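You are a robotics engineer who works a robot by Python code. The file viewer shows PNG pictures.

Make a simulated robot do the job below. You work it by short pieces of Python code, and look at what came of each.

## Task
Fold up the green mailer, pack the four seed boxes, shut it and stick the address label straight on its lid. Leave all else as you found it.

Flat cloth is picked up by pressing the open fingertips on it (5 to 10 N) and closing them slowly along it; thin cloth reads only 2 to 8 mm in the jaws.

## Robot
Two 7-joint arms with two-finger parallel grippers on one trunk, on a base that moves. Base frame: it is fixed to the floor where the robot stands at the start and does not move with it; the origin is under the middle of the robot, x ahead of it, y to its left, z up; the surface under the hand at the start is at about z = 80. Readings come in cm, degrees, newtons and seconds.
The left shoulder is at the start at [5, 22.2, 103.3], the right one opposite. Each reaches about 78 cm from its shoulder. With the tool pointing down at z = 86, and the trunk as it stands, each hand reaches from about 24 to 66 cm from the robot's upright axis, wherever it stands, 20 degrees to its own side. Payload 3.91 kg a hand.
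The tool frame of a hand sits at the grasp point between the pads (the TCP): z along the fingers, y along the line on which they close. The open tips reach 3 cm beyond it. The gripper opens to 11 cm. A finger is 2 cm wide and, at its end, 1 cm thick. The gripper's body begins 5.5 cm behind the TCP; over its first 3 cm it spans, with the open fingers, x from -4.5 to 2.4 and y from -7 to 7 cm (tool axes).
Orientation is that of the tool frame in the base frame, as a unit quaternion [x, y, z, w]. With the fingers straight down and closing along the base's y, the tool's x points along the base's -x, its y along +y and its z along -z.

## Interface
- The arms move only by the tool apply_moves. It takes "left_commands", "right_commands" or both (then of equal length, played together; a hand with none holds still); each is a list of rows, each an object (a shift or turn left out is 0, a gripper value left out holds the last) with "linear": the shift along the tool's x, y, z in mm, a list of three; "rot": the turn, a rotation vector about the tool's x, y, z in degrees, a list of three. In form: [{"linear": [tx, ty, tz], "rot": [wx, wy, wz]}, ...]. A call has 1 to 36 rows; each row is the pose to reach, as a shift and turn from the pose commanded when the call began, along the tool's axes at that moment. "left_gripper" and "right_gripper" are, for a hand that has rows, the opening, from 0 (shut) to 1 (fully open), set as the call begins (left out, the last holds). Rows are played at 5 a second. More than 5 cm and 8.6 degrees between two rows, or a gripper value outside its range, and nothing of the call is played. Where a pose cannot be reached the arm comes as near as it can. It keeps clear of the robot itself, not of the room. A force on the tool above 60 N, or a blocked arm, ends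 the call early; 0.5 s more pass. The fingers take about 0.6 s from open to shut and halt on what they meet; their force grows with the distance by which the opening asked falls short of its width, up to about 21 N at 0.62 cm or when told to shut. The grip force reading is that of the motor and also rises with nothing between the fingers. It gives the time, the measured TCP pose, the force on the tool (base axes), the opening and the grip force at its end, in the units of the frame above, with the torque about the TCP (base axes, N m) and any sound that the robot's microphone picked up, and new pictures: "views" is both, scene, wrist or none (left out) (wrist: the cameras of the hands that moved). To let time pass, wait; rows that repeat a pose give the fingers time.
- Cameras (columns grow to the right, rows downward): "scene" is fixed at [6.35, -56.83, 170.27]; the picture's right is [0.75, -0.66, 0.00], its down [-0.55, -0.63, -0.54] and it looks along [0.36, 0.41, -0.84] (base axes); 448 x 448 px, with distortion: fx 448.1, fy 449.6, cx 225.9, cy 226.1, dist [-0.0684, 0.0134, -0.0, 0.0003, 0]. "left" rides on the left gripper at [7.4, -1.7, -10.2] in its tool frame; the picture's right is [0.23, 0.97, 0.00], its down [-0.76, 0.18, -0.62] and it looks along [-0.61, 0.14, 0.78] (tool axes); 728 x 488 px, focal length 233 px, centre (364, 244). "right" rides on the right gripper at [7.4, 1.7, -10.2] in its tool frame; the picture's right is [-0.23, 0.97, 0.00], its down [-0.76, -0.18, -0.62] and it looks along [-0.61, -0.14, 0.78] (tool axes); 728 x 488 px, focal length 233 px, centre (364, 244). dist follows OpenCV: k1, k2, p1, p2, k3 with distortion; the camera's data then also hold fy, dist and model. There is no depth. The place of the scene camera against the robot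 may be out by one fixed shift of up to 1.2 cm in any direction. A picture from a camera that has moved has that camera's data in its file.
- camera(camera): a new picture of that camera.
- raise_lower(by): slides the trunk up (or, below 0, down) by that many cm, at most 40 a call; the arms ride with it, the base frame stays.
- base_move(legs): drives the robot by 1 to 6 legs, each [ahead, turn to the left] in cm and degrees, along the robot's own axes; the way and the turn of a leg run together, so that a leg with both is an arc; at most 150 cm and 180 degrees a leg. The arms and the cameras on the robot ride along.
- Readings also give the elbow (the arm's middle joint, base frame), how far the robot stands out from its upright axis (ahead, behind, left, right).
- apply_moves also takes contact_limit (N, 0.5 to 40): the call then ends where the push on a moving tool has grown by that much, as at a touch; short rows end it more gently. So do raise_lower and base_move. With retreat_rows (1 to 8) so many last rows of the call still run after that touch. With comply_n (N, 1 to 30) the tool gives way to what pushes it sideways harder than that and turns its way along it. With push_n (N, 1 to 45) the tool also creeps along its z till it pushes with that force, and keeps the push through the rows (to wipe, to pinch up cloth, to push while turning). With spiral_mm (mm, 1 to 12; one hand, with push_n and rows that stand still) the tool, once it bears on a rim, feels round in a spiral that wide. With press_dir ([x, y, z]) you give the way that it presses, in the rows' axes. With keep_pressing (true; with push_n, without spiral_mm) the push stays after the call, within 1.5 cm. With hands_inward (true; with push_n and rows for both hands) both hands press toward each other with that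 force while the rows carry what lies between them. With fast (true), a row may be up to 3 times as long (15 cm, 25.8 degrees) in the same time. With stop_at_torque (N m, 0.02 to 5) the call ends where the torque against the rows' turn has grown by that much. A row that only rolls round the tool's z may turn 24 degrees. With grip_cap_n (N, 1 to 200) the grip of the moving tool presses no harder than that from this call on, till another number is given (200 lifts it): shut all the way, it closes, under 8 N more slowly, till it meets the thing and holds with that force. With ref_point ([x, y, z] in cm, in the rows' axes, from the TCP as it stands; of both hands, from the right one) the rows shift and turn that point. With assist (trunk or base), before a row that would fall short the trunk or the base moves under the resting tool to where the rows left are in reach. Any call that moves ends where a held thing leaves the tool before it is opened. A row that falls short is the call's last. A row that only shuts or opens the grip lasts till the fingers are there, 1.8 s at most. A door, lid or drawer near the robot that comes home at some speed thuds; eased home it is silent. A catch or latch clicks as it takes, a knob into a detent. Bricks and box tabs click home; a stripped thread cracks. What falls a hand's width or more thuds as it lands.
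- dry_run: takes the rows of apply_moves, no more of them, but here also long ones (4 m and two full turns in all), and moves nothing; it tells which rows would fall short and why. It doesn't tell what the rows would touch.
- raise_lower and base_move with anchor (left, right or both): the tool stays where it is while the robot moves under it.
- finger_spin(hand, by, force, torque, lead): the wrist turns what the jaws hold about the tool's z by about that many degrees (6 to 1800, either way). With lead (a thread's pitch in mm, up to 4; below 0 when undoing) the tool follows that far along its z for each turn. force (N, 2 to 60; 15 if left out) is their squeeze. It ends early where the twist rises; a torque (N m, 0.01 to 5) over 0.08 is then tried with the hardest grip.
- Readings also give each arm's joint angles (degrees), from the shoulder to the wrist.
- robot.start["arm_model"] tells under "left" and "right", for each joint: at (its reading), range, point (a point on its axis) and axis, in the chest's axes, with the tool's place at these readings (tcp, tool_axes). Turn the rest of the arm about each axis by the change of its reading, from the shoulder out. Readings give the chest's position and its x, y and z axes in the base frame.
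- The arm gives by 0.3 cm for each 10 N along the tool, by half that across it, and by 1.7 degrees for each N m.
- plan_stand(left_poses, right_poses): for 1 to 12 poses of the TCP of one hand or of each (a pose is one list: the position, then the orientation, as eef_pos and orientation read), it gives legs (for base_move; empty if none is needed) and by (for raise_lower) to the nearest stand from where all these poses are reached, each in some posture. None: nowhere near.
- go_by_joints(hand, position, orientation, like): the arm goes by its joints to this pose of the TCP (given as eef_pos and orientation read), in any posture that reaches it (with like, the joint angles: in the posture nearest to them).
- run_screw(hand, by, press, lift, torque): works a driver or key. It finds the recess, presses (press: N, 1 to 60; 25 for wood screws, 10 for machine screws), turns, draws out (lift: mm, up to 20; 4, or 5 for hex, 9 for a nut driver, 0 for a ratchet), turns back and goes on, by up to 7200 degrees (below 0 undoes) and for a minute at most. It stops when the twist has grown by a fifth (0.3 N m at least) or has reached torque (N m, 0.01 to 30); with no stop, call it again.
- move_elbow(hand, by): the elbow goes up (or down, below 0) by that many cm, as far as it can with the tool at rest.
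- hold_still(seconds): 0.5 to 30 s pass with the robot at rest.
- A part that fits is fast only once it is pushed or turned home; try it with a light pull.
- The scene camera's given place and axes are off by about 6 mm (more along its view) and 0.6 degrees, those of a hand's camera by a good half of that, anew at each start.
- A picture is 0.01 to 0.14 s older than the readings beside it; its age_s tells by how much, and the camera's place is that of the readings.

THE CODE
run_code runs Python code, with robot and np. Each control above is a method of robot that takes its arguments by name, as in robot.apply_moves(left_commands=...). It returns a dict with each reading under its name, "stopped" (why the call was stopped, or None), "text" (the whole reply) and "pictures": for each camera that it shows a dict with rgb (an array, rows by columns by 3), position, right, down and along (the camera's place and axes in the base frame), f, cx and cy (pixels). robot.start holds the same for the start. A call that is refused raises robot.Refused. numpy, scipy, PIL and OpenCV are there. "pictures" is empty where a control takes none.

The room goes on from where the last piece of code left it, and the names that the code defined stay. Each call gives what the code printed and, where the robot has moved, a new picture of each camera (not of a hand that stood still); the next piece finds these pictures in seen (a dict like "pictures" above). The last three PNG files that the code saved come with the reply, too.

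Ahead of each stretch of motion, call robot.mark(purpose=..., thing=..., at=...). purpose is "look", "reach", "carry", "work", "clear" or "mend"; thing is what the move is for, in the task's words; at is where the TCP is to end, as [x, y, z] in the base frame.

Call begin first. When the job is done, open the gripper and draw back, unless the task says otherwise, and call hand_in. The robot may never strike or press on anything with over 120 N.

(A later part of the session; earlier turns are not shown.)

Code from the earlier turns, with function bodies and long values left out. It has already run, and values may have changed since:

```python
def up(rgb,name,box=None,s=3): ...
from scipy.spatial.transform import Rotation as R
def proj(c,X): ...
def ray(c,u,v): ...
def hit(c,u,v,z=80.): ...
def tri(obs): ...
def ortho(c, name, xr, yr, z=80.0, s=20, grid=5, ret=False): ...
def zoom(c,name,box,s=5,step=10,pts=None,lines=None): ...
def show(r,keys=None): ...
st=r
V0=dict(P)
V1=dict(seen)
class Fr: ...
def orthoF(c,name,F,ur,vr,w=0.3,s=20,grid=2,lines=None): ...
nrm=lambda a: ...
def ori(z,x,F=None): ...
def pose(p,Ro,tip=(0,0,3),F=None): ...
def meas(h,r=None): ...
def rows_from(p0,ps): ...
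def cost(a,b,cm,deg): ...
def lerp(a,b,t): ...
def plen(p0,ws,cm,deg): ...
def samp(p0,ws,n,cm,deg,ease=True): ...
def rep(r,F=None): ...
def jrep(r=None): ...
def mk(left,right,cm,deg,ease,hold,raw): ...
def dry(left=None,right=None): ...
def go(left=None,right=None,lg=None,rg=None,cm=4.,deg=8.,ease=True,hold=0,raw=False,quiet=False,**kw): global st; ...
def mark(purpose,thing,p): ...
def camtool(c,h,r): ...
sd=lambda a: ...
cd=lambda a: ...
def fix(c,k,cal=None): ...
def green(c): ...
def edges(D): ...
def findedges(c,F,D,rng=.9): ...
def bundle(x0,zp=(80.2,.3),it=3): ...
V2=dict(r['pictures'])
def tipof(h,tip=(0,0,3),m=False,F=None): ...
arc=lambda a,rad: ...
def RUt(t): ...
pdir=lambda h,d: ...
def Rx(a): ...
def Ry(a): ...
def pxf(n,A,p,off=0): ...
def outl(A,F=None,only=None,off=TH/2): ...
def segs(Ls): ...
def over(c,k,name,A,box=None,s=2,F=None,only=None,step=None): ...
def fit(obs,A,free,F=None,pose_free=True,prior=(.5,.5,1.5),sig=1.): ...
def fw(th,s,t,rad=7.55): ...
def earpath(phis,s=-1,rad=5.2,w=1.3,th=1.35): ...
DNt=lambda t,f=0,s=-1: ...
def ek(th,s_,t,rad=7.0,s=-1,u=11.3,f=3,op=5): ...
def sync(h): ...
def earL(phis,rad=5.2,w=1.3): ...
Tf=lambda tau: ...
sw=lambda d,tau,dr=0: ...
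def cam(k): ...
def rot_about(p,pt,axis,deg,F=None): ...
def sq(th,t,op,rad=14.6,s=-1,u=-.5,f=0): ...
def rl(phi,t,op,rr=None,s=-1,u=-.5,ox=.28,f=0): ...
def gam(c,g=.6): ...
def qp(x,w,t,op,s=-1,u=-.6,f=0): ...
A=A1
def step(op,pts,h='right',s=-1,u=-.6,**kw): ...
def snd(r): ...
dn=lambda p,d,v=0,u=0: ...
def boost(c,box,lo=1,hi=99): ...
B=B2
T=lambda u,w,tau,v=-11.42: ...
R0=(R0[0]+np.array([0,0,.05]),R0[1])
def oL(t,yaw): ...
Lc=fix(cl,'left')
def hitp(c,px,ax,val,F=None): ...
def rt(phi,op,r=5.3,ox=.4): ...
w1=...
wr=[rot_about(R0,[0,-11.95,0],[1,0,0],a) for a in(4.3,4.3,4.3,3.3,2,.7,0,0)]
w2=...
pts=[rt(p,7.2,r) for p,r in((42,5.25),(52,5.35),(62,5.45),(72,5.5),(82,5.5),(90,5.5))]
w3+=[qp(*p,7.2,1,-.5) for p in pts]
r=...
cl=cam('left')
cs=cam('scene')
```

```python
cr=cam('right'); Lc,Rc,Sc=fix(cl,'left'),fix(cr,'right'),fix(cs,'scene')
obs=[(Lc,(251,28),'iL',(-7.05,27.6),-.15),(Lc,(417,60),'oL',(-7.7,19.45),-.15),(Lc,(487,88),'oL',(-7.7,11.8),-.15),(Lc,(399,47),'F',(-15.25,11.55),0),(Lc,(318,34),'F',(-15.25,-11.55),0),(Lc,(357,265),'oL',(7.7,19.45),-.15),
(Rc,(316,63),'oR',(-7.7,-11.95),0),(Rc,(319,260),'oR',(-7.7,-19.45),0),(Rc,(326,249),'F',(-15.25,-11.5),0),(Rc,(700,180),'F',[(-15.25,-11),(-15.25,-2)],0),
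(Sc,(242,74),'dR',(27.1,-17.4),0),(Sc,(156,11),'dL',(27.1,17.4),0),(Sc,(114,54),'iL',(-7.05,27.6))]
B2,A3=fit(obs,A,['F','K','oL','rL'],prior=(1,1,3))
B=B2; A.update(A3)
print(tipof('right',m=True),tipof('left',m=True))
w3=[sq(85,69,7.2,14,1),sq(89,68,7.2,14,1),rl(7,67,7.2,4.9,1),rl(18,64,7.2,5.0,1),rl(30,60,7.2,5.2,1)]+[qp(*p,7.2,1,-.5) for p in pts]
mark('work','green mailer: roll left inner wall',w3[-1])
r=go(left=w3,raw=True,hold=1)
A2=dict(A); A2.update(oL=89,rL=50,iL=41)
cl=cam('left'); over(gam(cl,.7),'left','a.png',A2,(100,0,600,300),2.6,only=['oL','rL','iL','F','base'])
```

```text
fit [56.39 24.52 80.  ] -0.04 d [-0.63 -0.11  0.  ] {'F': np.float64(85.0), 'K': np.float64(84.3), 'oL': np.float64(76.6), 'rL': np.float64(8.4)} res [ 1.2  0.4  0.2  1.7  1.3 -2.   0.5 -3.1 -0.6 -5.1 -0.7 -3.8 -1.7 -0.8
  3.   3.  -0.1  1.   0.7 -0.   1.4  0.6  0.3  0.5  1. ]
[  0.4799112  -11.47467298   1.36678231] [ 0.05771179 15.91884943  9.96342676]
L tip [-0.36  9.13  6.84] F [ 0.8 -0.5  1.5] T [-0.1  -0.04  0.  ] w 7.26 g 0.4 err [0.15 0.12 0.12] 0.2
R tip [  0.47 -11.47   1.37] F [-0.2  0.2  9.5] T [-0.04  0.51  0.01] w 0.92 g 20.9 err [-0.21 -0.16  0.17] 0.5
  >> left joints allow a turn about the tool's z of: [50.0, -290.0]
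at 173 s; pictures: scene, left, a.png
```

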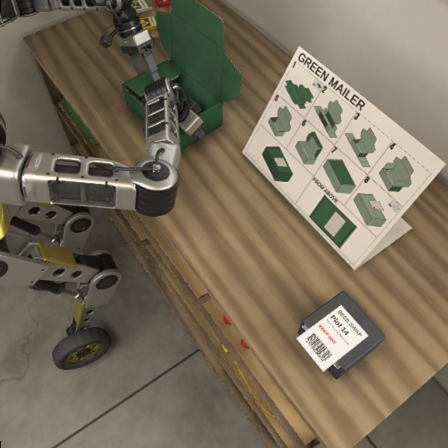

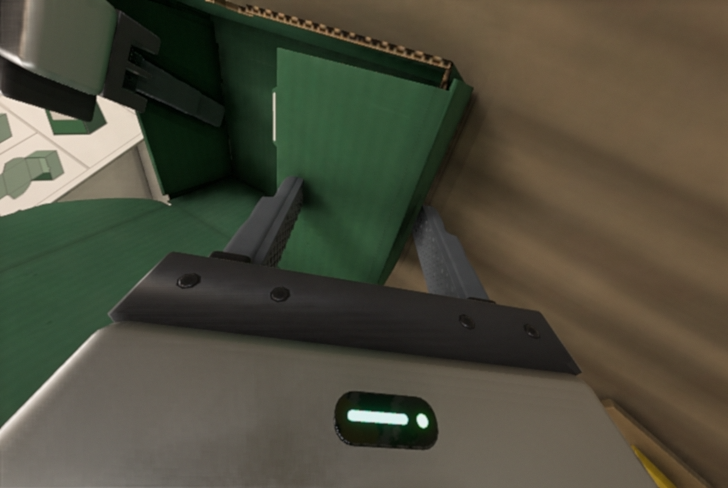

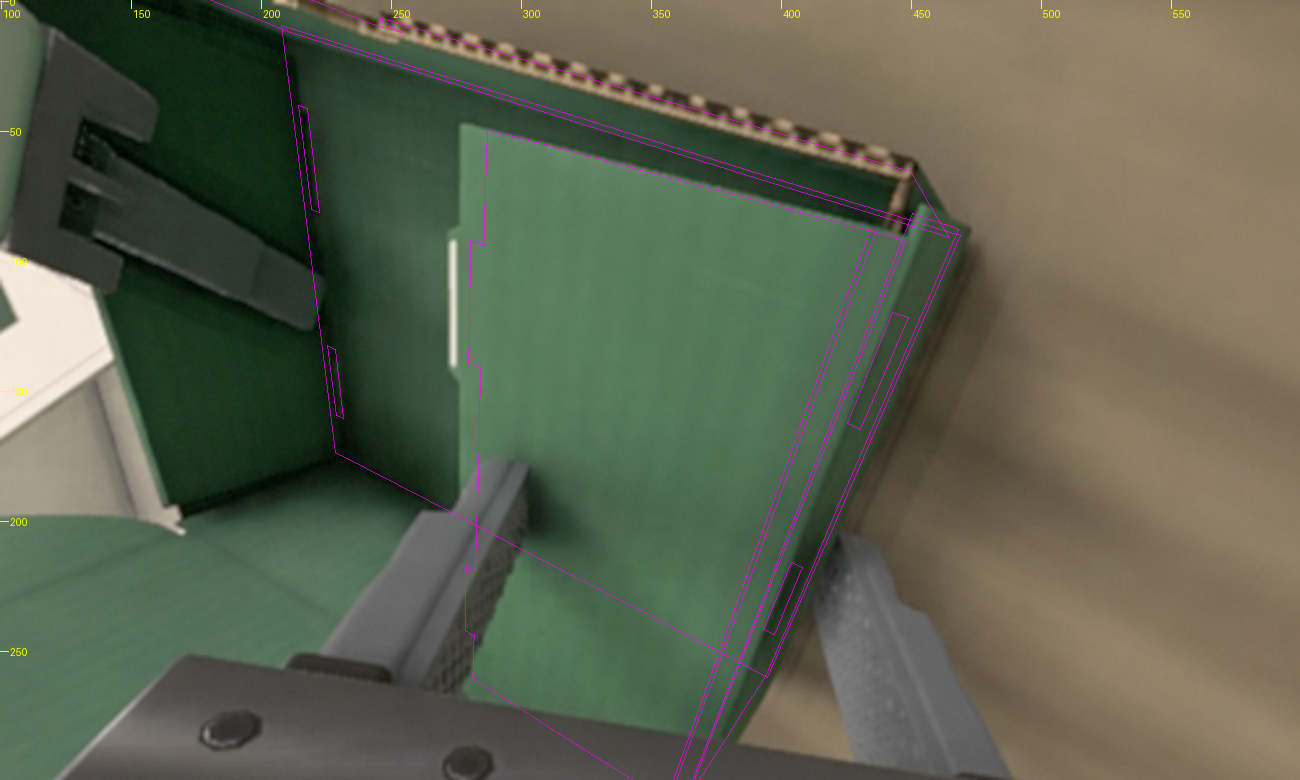

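```python
def step2(op,pts,**kw):
    r=go(left=[qp(x,w+sd(f)*.9,t,op,1,-.5+f/35,f) for x,w,t,f in pts],lg=op,raw=True,quiet=True,**kw)
    h='left'; f=np.array(r[h+'_wrist_force'])@B.R; o=r[h+'_gripper_width']
    a,b=tipof(h,(0,-o/2,3),True),tipof(h,(0,o/2,3),True)
    print(op,o,'grip',r[h+'_grasp_force'],'F',f.round(1),'in',(a[1]-11.8).round(2),a[2].round(2),'out',(b[1]-11.8).round(2),b[2].round(2),snd(r))
    return r
mark('work','green mailer: roll left inner wall',pose([.3,11.42,2.4],Tf(28)))
plan=[(7.2,[(-6.05,7.55,26,2),(-6.05,6.8,25.5,5)]),(6.35,[(-5.7,6.0,18,8),(-5.55,5.4,18,11)]),(5.5,[(-4.95,4.75,13,14),(-4.85,4.4,13,17)]),(4.65,[(-4.2,3.85,10,20),(-4.15,3.65,10,22)]),
(3.8,[(-3.45,3.15,7,24),(-3.4,3.05,7,26)]),(2.95,[(-2.65,2.6,4,27),(-2.65,2.5,4,28)]),(2.1,[(-1.85,2.2,2,28),(-1.85,2.15,2,28)])]
for op,p in plan:
    r=step2(op,p)
    if r['stopped'] or np.linalg.norm(r['left_wrist_force'])>7.5 or r['left_grasp_force']>9: break
rep(st)
cl=cam('left'); zoom(gam(cl,.6),'a.png',(250,30,550,300),4,20)
```

```text
7.2 7.25 grip 0.2 F [0.6 1.2 2. ] in -6.01 7.04 out 0.52 3.89 []
6.35 6.35 grip 0.1 F [-0.6  0.4  2.3] in -5.48 5.74 out 0.56 3.79 []
5.5 5.5 grip 1.2 F [ 0.4 -1.8  2.4] in -4.71 4.81 out 0.65 3.55 []
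4.65 4.71 grip 0.7 F [-1.5 -0.9  2.1] in -4.13 4.16 out 0.51 3.34 []
3.8 3.64 grip 1.3 F [-0.8  1.2  2.2] in -3.28 3.69 out 0.33 3.23 []
2.95 2.85 grip 2.2 F [-0.5  0.7  1.8] in -2.53 2.95 out 0.31 2.74 []
2.1 2.4 grip 12.8 F [ 1.3 -4.2  5.3] in -2.17 2.95 out 0.23 2.83 []
L tip [ 0.41 10.83  2.89] F [ 1.3 -4.2  5.3] T [-0.27 -0.01  0.11] w 2.4 g 12.8 err [ 0.11 -0.13  0.36] 0.8
R tip [  0.46 -11.51   1.36] F [ 2.2 -0.9  9.7] T [-0.03  0.54 -0.07] w 0.92 g 20.7 err [-0.21 -0.19  0.17] 0.4
  >> left joints allow a turn about the tool's z of: [100.0, -300.0]
at 179 s; pictures: scene, left, a.png
```

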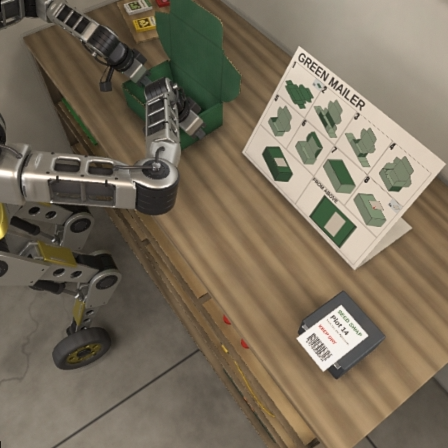

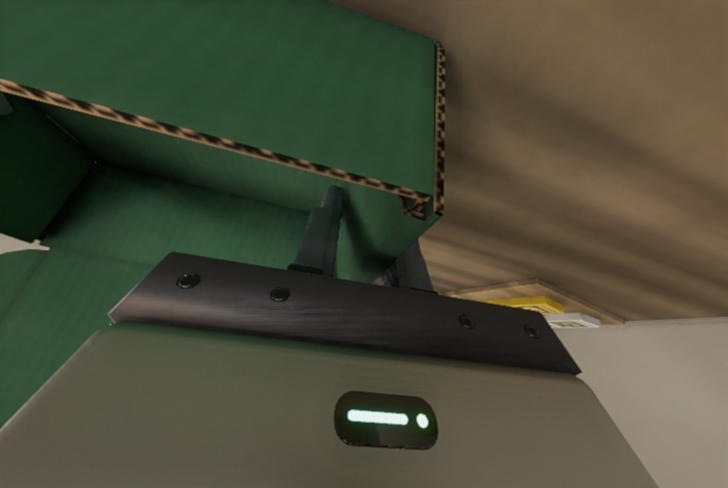

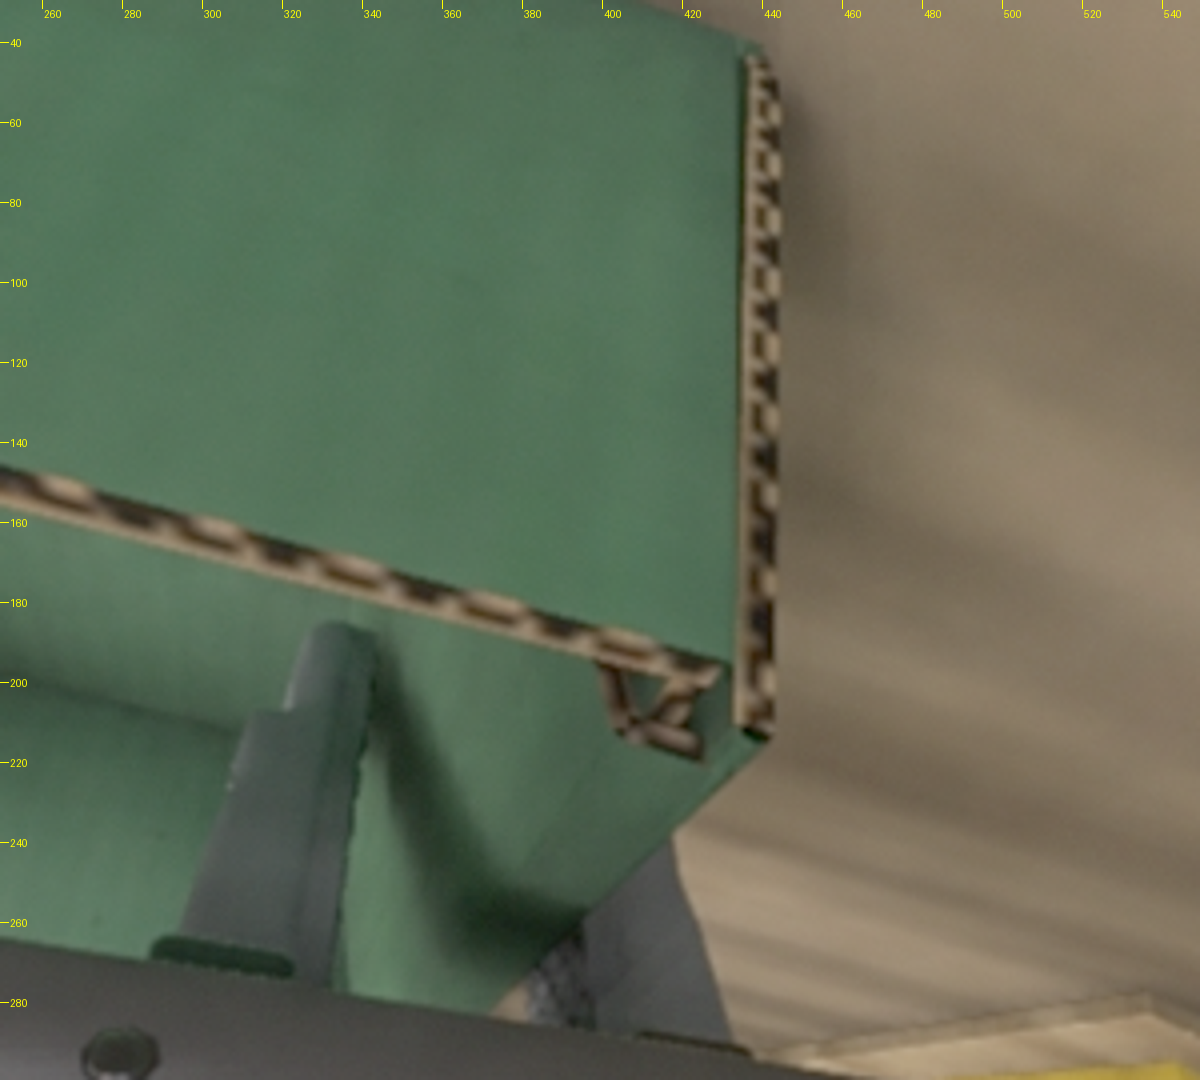

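```python
TL=lambda v,w,u=.3: pose([u,v,w],Tf(28))
r=go(left=[TL(11.1,3.0),TL(11.2,3.15),TL(11.25,3.2)],lg=1.35,raw=True); print(snd(r))
cl=cam('left'); zoom(gam(cl,.6),'a.png',(250,30,550,300),4,20)
```

```text
L tip [ 0.29 10.9   3.29] F [-1.1 -4.4 -0.5] T [-0.45  0.08  0.1 ] w 2.27 g 18.1 err [ 0.   -0.3   0.09] 1.1
R tip [  0.5  -11.38   1.43] F [ 0.8  2.5 10.5] T [0.15 0.56 0.04] w 0.92 g 21.2 err [-0.17 -0.09  0.24] 0.9
  >> left joints allow a turn about the tool's z of: [100.0, -300.0]
[]
at 179 s; pictures: scene, left, a.png
```

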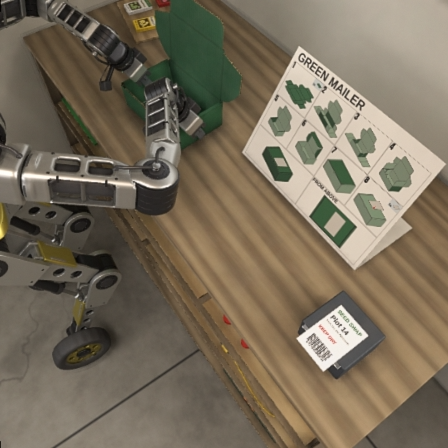

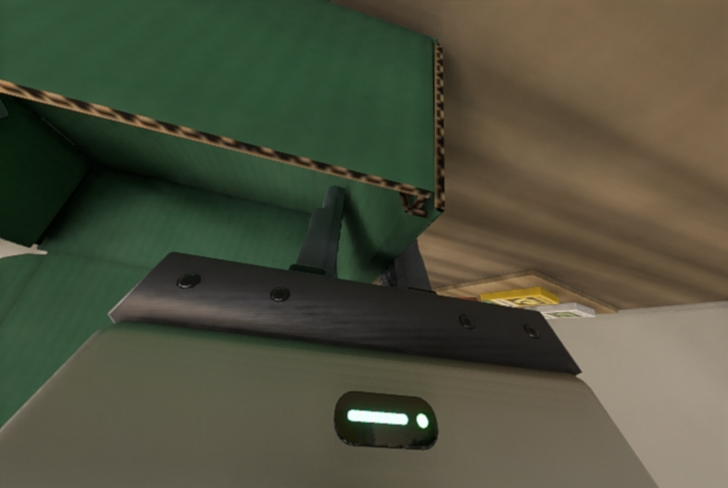

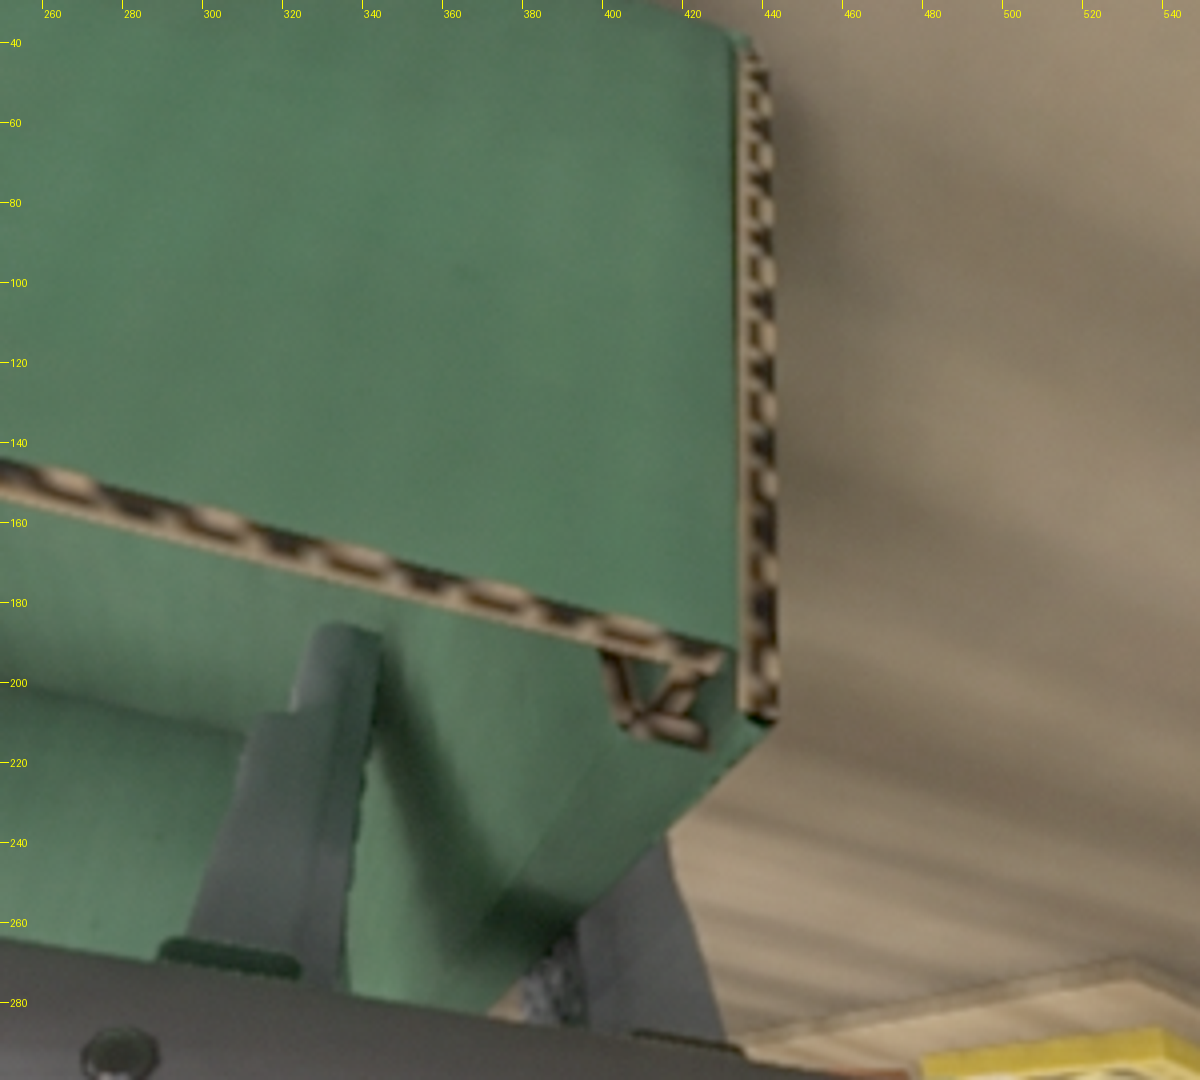

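```python
sync('left')
IP=lambda x,w,op=3.4,u=.3: qp(x,w,0,op,1,u,28)
mark('work','green mailer: left inner wall into its slots',IP(-.8,2.2))
r=go(left=[IP(-2.75,2.7),IP(-2.85,2.1),IP(-2.6,2.05)],lg=3.4,raw=True,quiet=True); print(snd(r))
if not r['stopped']:
    r=go(left=[IP(x,w) for x,w in((-2.2,2.05),(-1.8,2.1),(-1.4,2.2),(-1.0,2.3),(-.6,2.35),(-.3,2.35))],raw=True,hold=1,contact_limit=26); print(snd(r))
print('inner pad x',tipof('left',(0,-r['left_gripper_width']/2,3),True)-[0,11.8,0])
cl=cam('left'); zoom(gam(cl,.6),'a.png',(250,30,550,300),4,20)
```

```text
[]
L tip [ 0.15 12.84  2.34] F [ -0.5 -11.4  -0.5] T [-0.35  0.03 -0.09] w 3.63 g 5.2 err [-0.15 -0.34 -0.01] 0.5
R tip [  0.49 -10.76   1.57] F [2.2 9.4 9.4] T [ 0.13  0.57 -0.02] w 0.92 g 21.3 err [-0.18  0.52  0.38] 1.1
  >> left joints allow a turn about the tool's z of: [100.0, -300.0]
[]
inner pad x [ 0.13004321 -0.77924334  2.3459578 ]
at 182 s; pictures: scene, right, left, a.png
```

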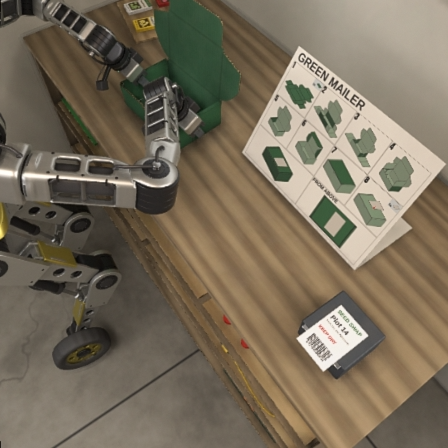

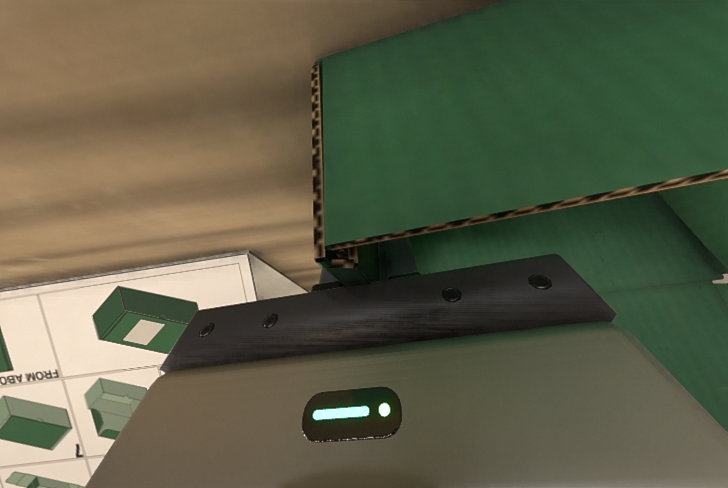

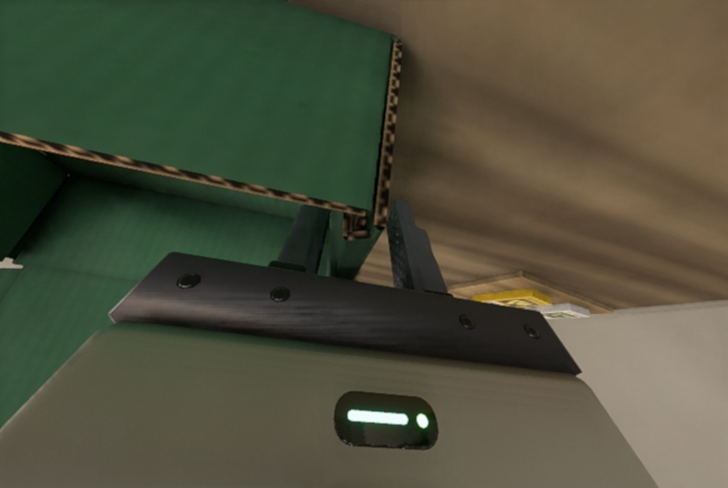

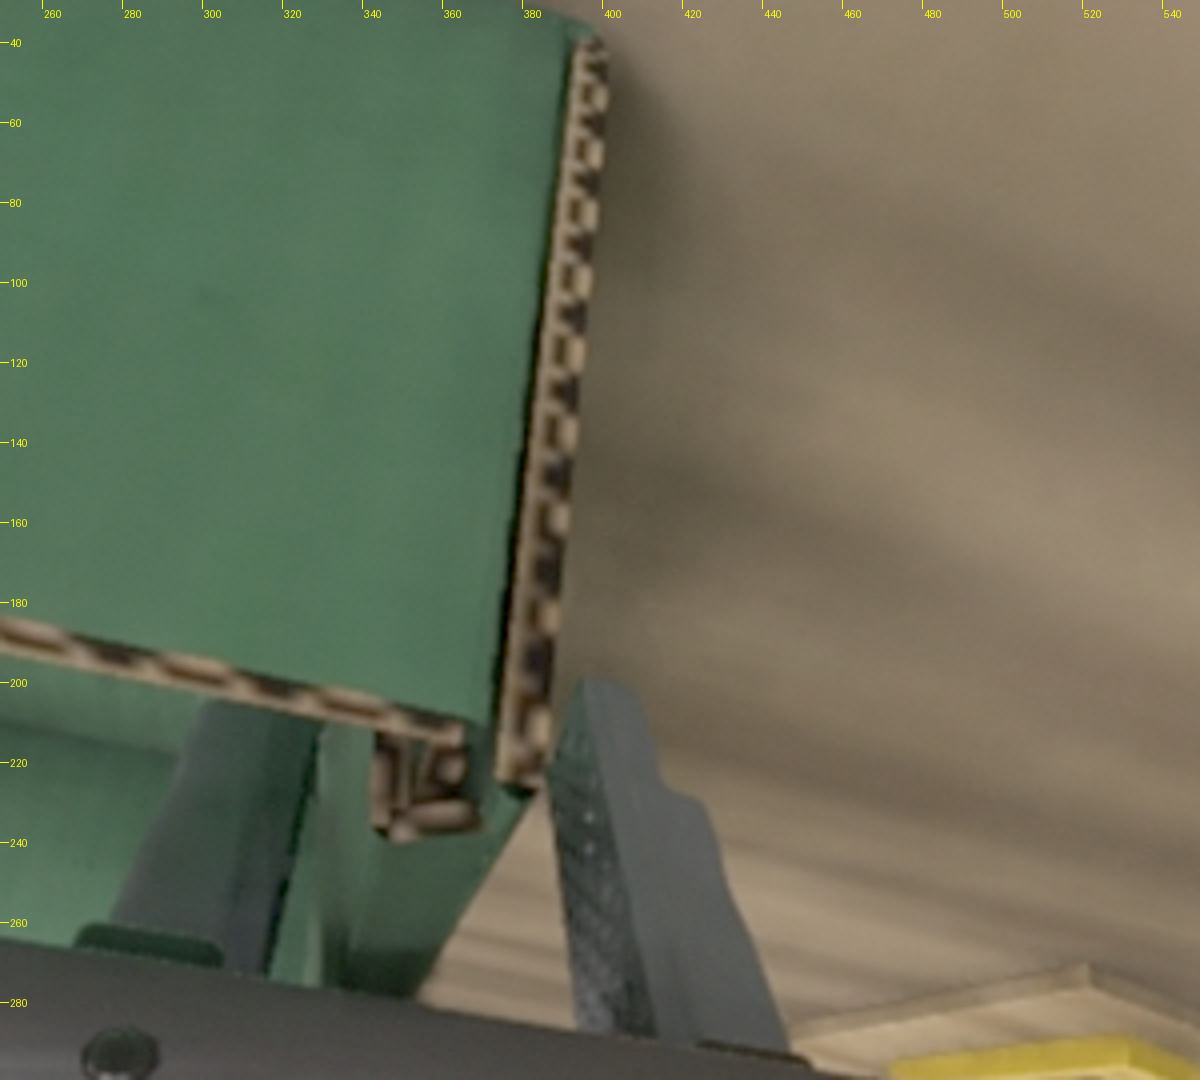

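```python
r=go(left=[TL(12.4,2.3),TL(11.9,2.3),TL(11.5,2.3),TL(11.45,2.3)],lg=.3,raw=True); print(snd(r))
if not r['stopped'] and r['left_gripper_width']<1.1 and 'click, click' not in r['text']:
    r=go(left=[TL(11.45,w) for w in np.arange(2.0,-.5,-.3)],lg=.68,raw=True,hold=1,contact_limit=34); print(snd(r))
cl=cam('left'); zoom(gam(cl,.6),'a.png',(250,30,550,300),4,20)
```

```text
L tip [ 0.36 11.98  2.22] F [0.6 1.3 1.2] T [-0.12  0.19 -0.05] w 0.88 g 13.4 err [ 0.06  0.49 -0.08] 0.8
R tip [  0.42 -11.13   1.37] F [-0.8  2.7 10.7] T [ 0.03  0.51 -0.03] w 0.92 g 20.5 err [-0.25  0.17  0.18] 0.6
  >> left joints allow a turn about the tool's z of: [100.0, -300.0]
[]
L tip [ 0.32 11.79  1.45] F [-0.1  0.5  6.1] T [-0.01  0.66 -0.03] w 0.95 g 8.1 err [-0.08  0.01  0.28] 0.0
R tip [  0.53 -11.25   1.46] F [-1.7  1.3  3.7] T [ 0.06  0.11 -0.05] w 0.92 g 21.2 err [-0.14  0.07  0.27] 0.4
  >> left joints allow a turn about the tool's z of: [100.0, -300.0] | heard: click, click | stopped in row 10 (left hand): the force on the tool changed by as much as was asked; the commanded pose now lies on the row's line, as far along as the tool got
['heard: click, click']
at 185 s; pictures: scene, right, left, a.png
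```

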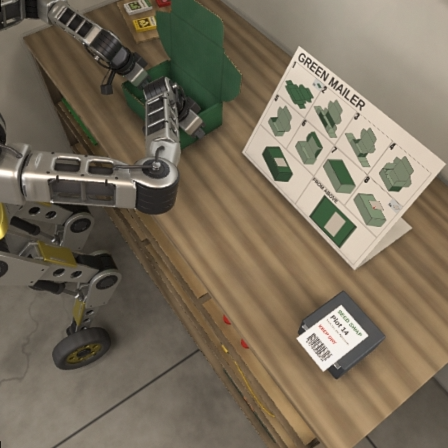

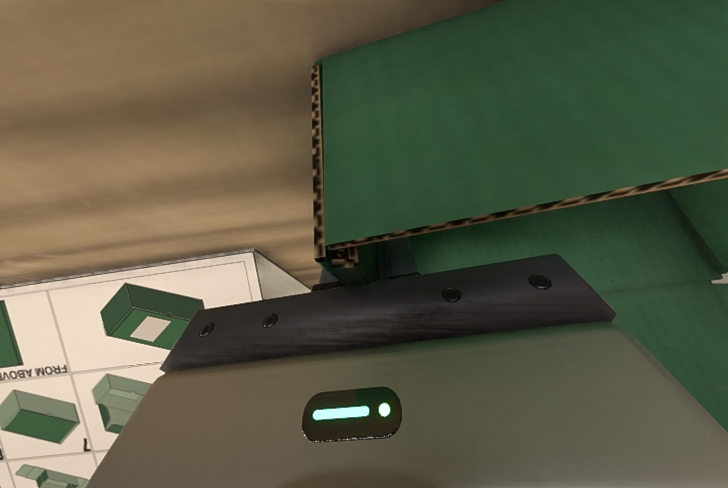

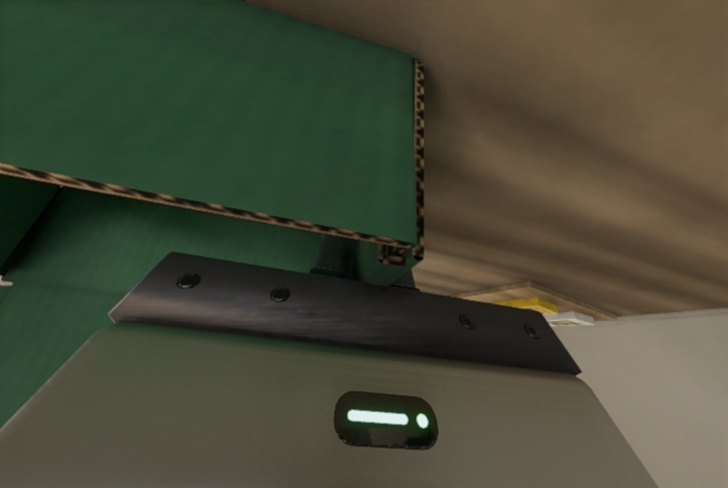

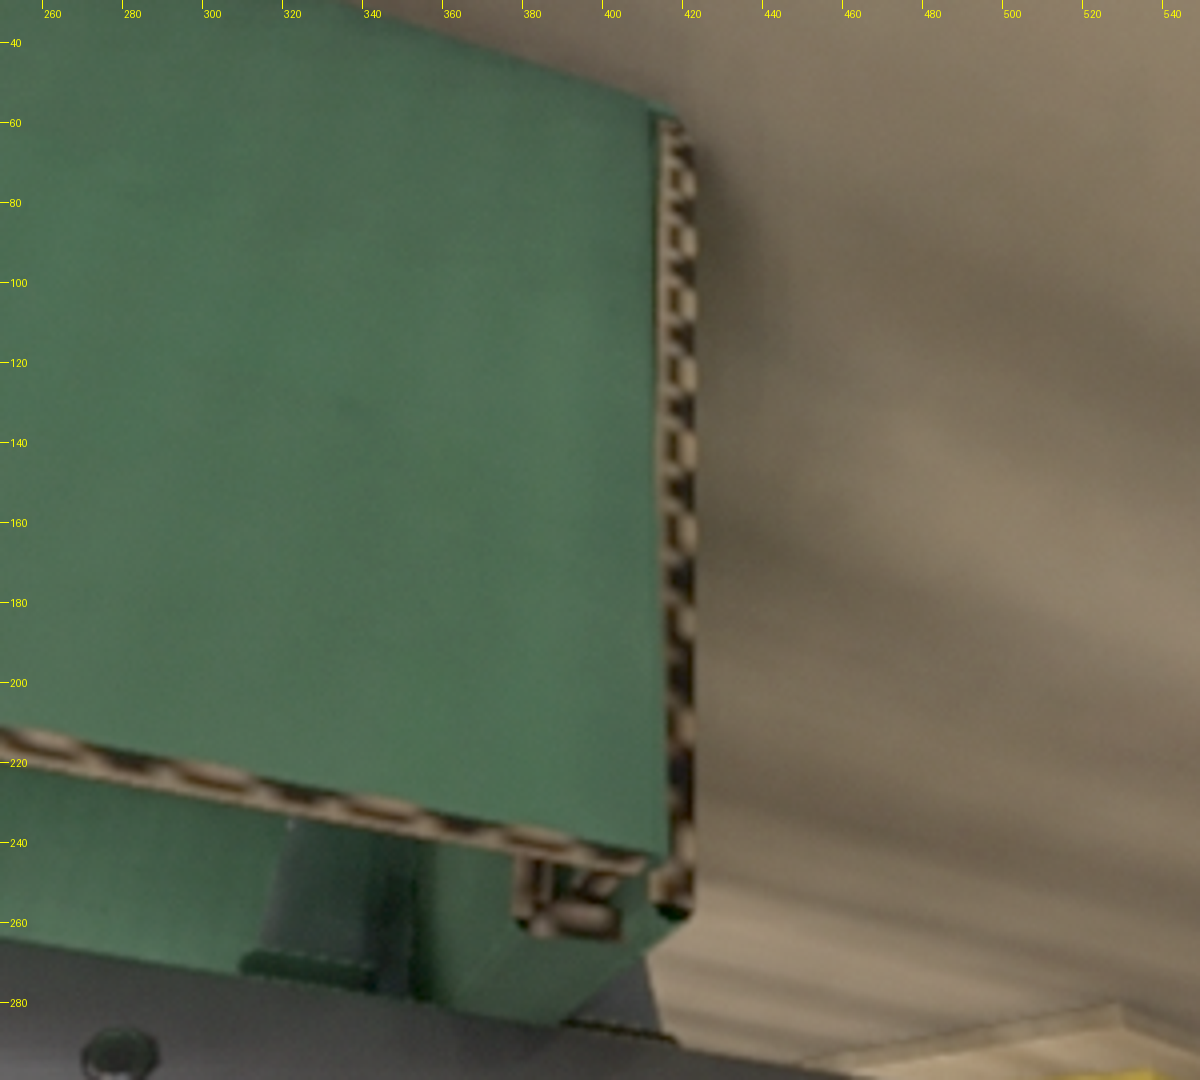

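```python
print(type(V0), V0.keys() if isinstance(V0,dict) else '', V1.keys(), V2.keys())
def avg(k,n=6):
    cs_=[cam(k) for _ in range(n)]; o=dict(cs_[-1]); o['rgb']=np.mean([np.asarray(c['rgb']).astype(float) for c in cs_],0); return o
cs=avg('scene')
zoom(cs,'a.png',(100,0,200,55),12,10)
zoom(V0['scene'],'b.png',(100,0,200,55),12,10)
```

```text
<class 'dict'> dict_keys(['scene', 'right', 'left']) dict_keys(['scene', 'right', 'left']) dict_keys(['scene', 'right', 'left'])
at 185 s; pictures: a.png, b.png
```

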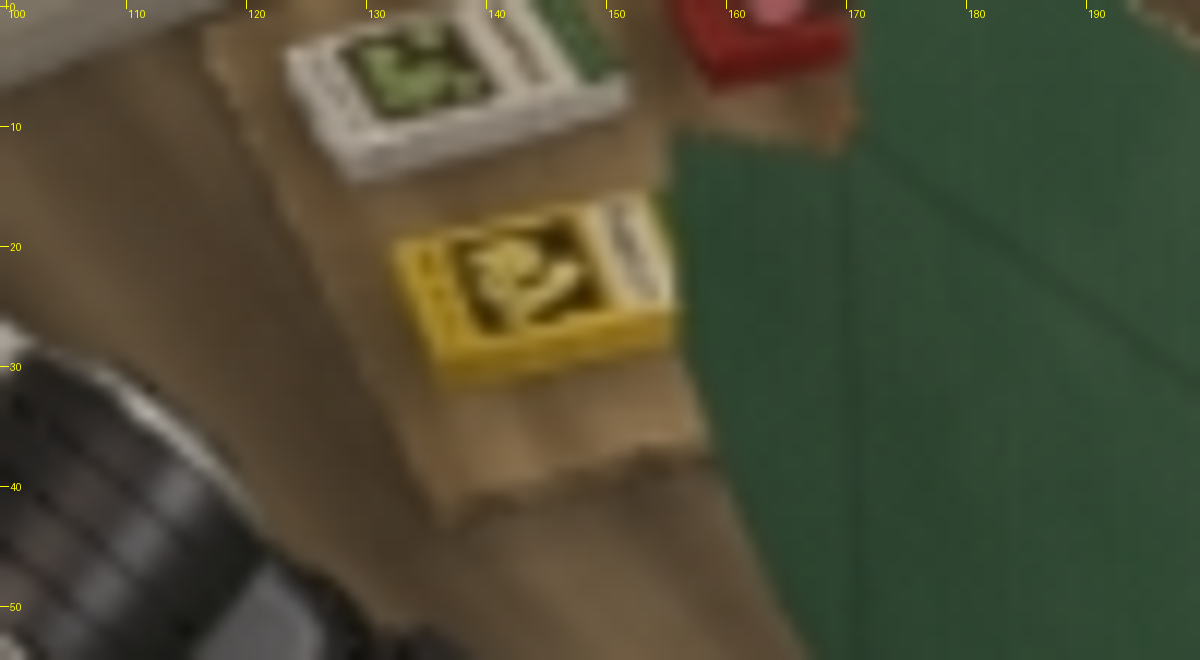

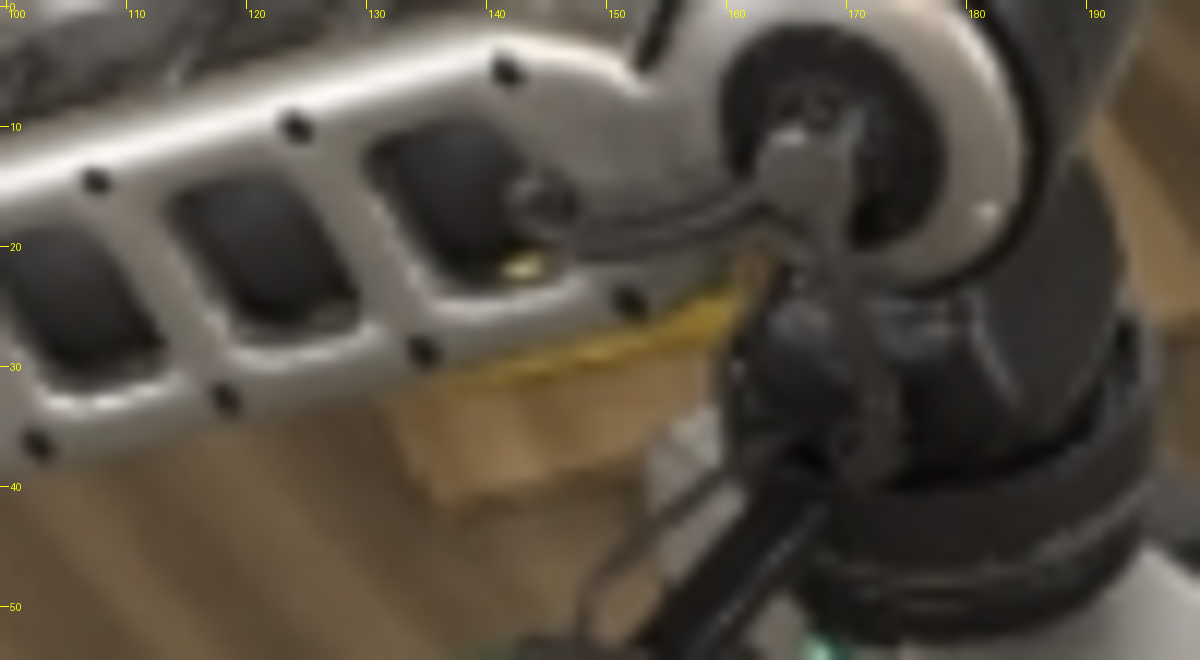

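```python
Sc=fix(cs,'scene')
for n,pp in(('yellow',[(132.3,19.3),(135.5,28.3),(159.5,24.6),(156,15.2)]),('white',[(123,3.7),(128,12),(152,6)]),('red',[(158.5,4),(171,2)])):
    P=np.array([hit(Sc,u,v,82.3) for u,v in pp]); print(n,P[:,:2].round(1).tolist(),np.linalg.norm(np.diff(P,axis=0),axis=1).round(1))
print('tray',[hit(Sc,u,v,81.3)[:2].round(1) for u,v in((136,41),(117,3),(198,25))])
for nm,V in(('V0',V0),('V1',V1),('V2',V2)):
    for k in('left','right'):
        c=V[k]; print(nm,k,np.round(c['position'],1),proj(c,np.array([78,62,82.])).round(0))
zoom(V1['left'],'a.png',(0,0,728,488),1.8,50); zoom(V2['left'],'b.png',(0,0,728,488),1.8,50); zoom(V0['left'],'c.png',(0,0,728,488),1.8,50)
```

```text
yellow [[71.7, 67.7], [69.7, 62.7], [76.7, 59.2], [79.0, 64.4]] [5.3 7.9 5.6]
white [[74.4, 77.6], [72.9, 72.2], [81.1, 69.8]] [5.6 8.5]
red [[83.5, 69.3], [87.4, 67.4]] [4.4]
tray [array([66.7, 58.3]), array([73.8, 80.9]), array([87., 52.])]
V0 left [ 41.8   5.4 115.8] [557. 312.]
V0 right [ 27.3 -18.6 108.6] [887. 288.]
V1 left [ 48.2  29.  122.9] [508. 239.]
V1 right [ 29.5   8.1 115.5] [763. 226.]
V2 left [51.5 31.4 94.1] [596. 373.]
V2 right [40.  14.4 94.6] [270. 426.]
at 185 s; pictures: a.png, b.png, c.png
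```

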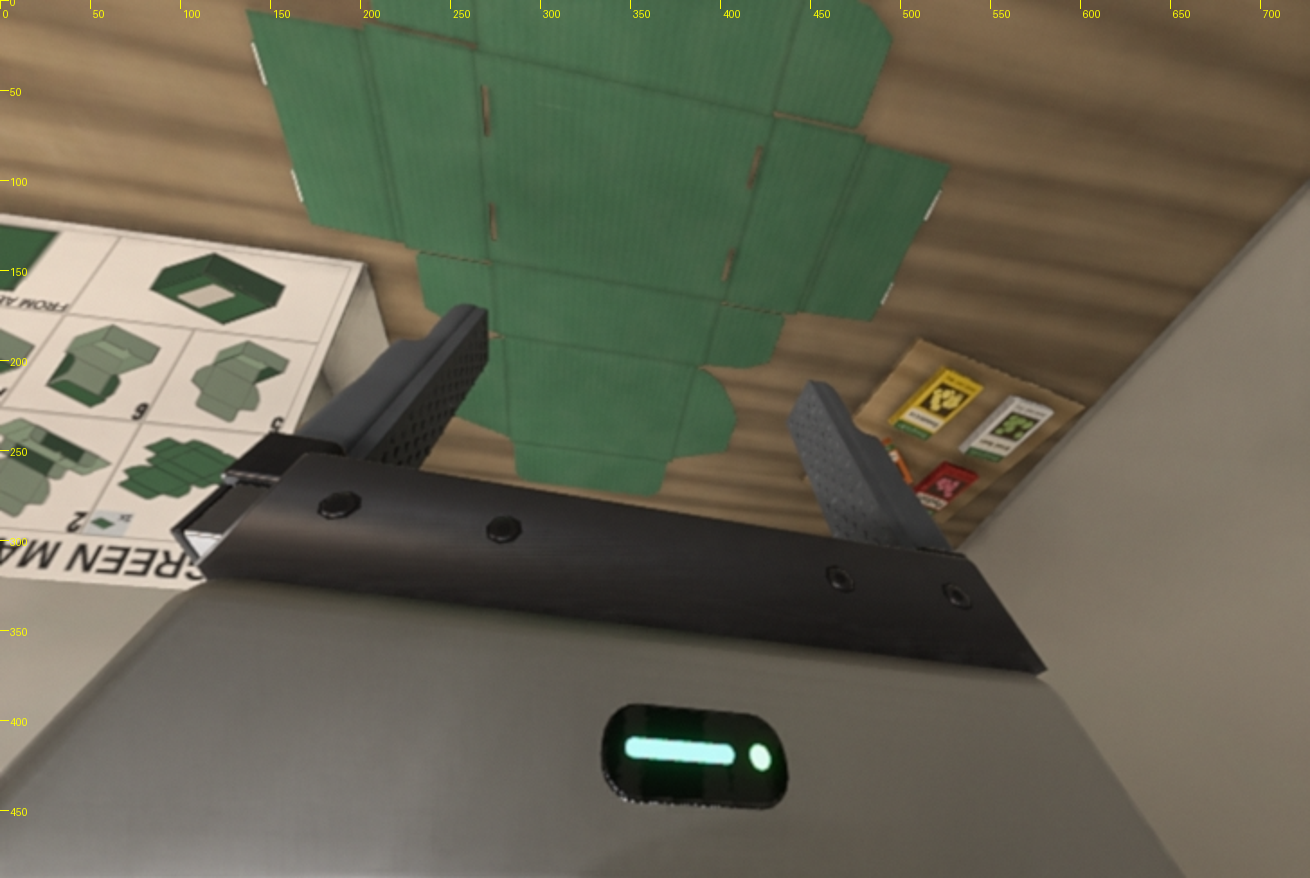

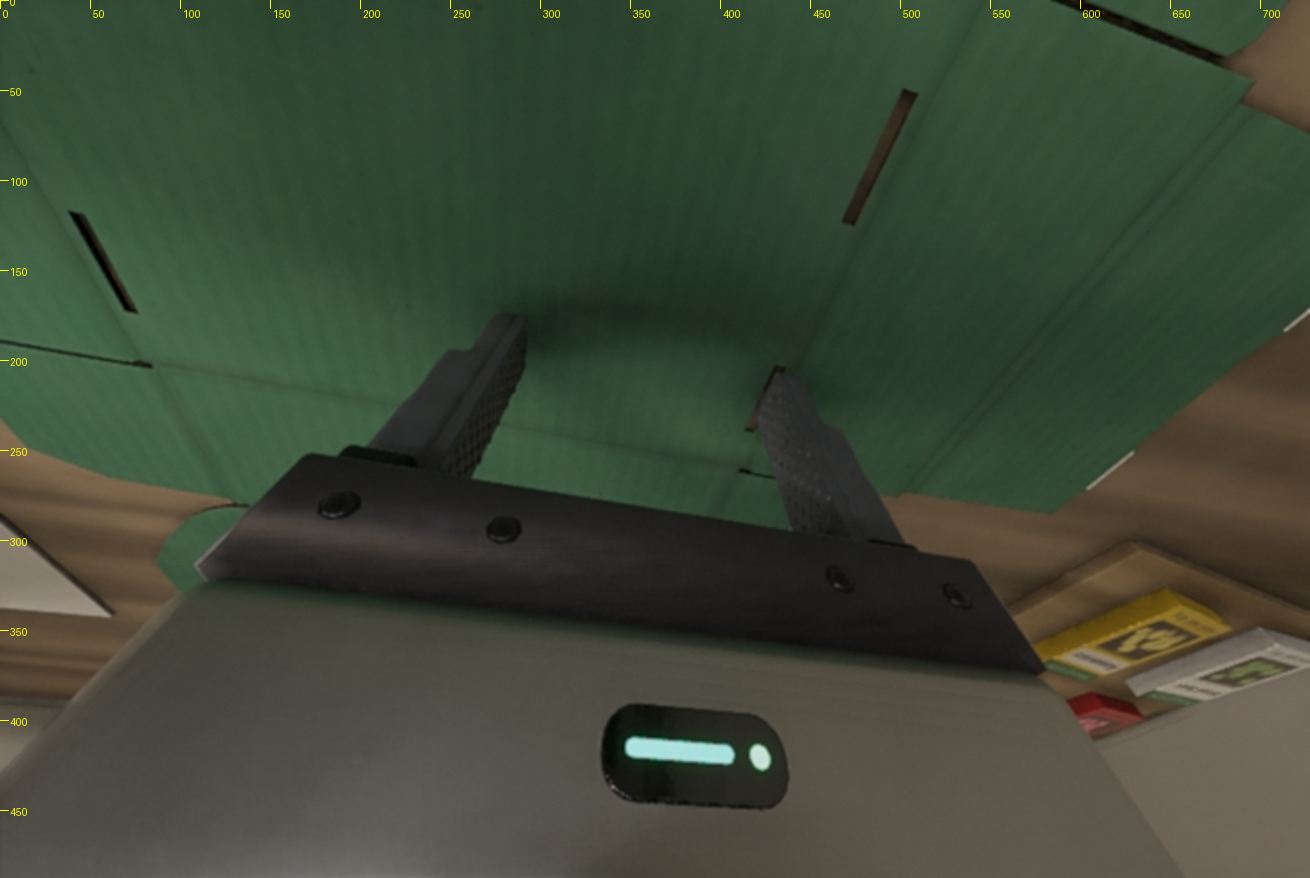

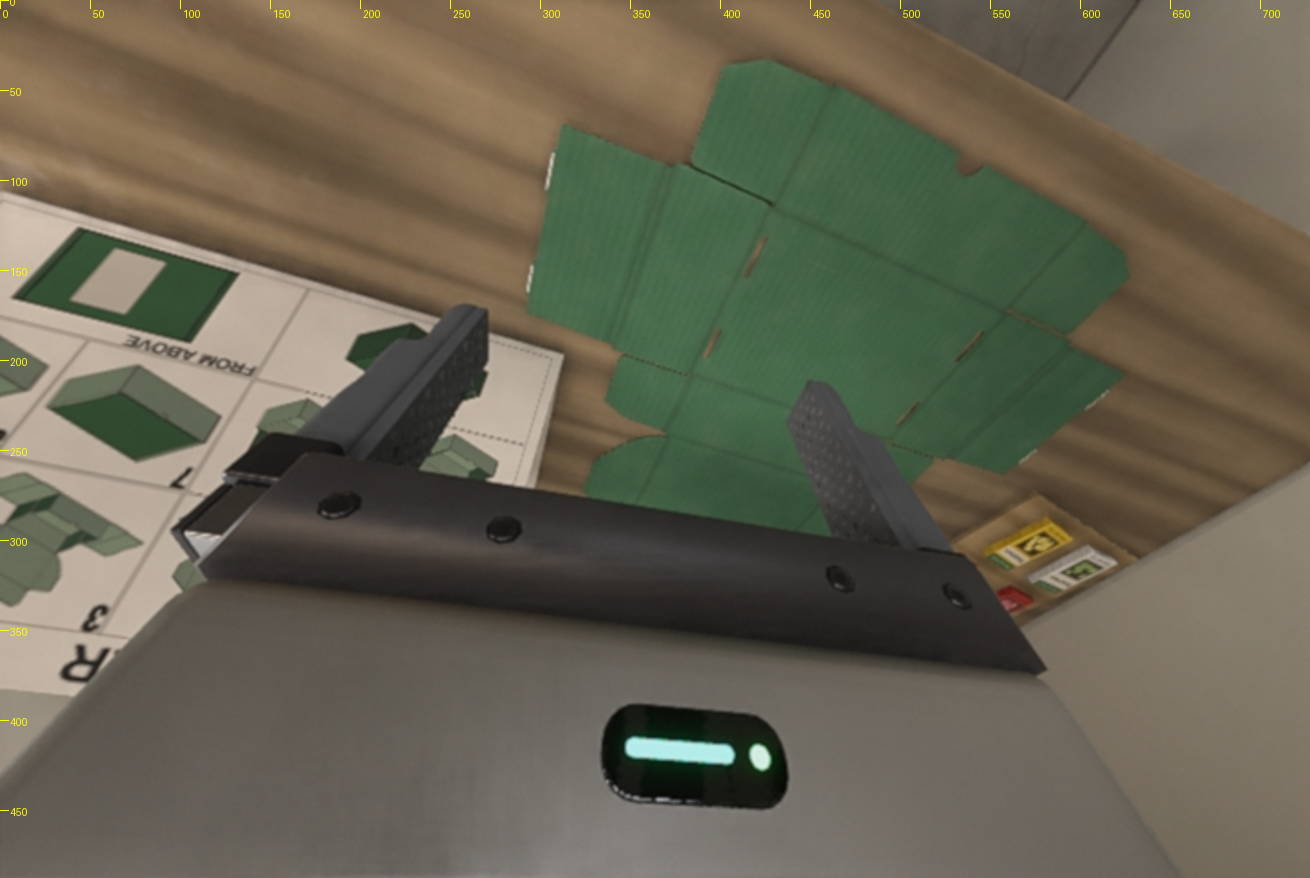

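```python
W0=Fr(0,0,0)
def oW(z,x):
    z=nrm(z); x=np.array(x,float); x=nrm(x-z*(x@z)); return R.from_matrix(np.stack([x,np.cross(z,x),z],1))
def gp(x,y,z,a,tau):
    Ro=oW([sd(tau)*cd(a),sd(tau)*sd(a),-cd(tau)],[-cd(a),-sd(a),0]); return (np.array([x,y,z])-Ro.apply([0,0,3]),Ro)
fl=lambda p:[float(a) for a in list(p[0])+list(p[1].as_quat())]
orthoF(fix(V1['left'],'left'),'a.png',W0,(62,98),(48,86),w=2.3,s=22)
orthoF(Sc,'b.png',W0,(62,98),(48,86),w=2.3,s=22)
for tau in(15,25,35):
    ps=[gp(87.8,70.3,81.2,-26,tau),gp(87.8,70.3,92,-26,tau),gp(84.5,60,81.2,-20,tau),gp(58,21,81.3,0,tau),gp(74,63.5,81.2,-26,10)]
    r_=robot.plan_stand(left_poses=[fl(p) for p in ps]); print(tau,r_['text'])
```

```text
15 legs: None
by: None
25 legs: None
by: None
35 legs: None
by: None
at 185 s; pictures: scene, a.png, b.png
```

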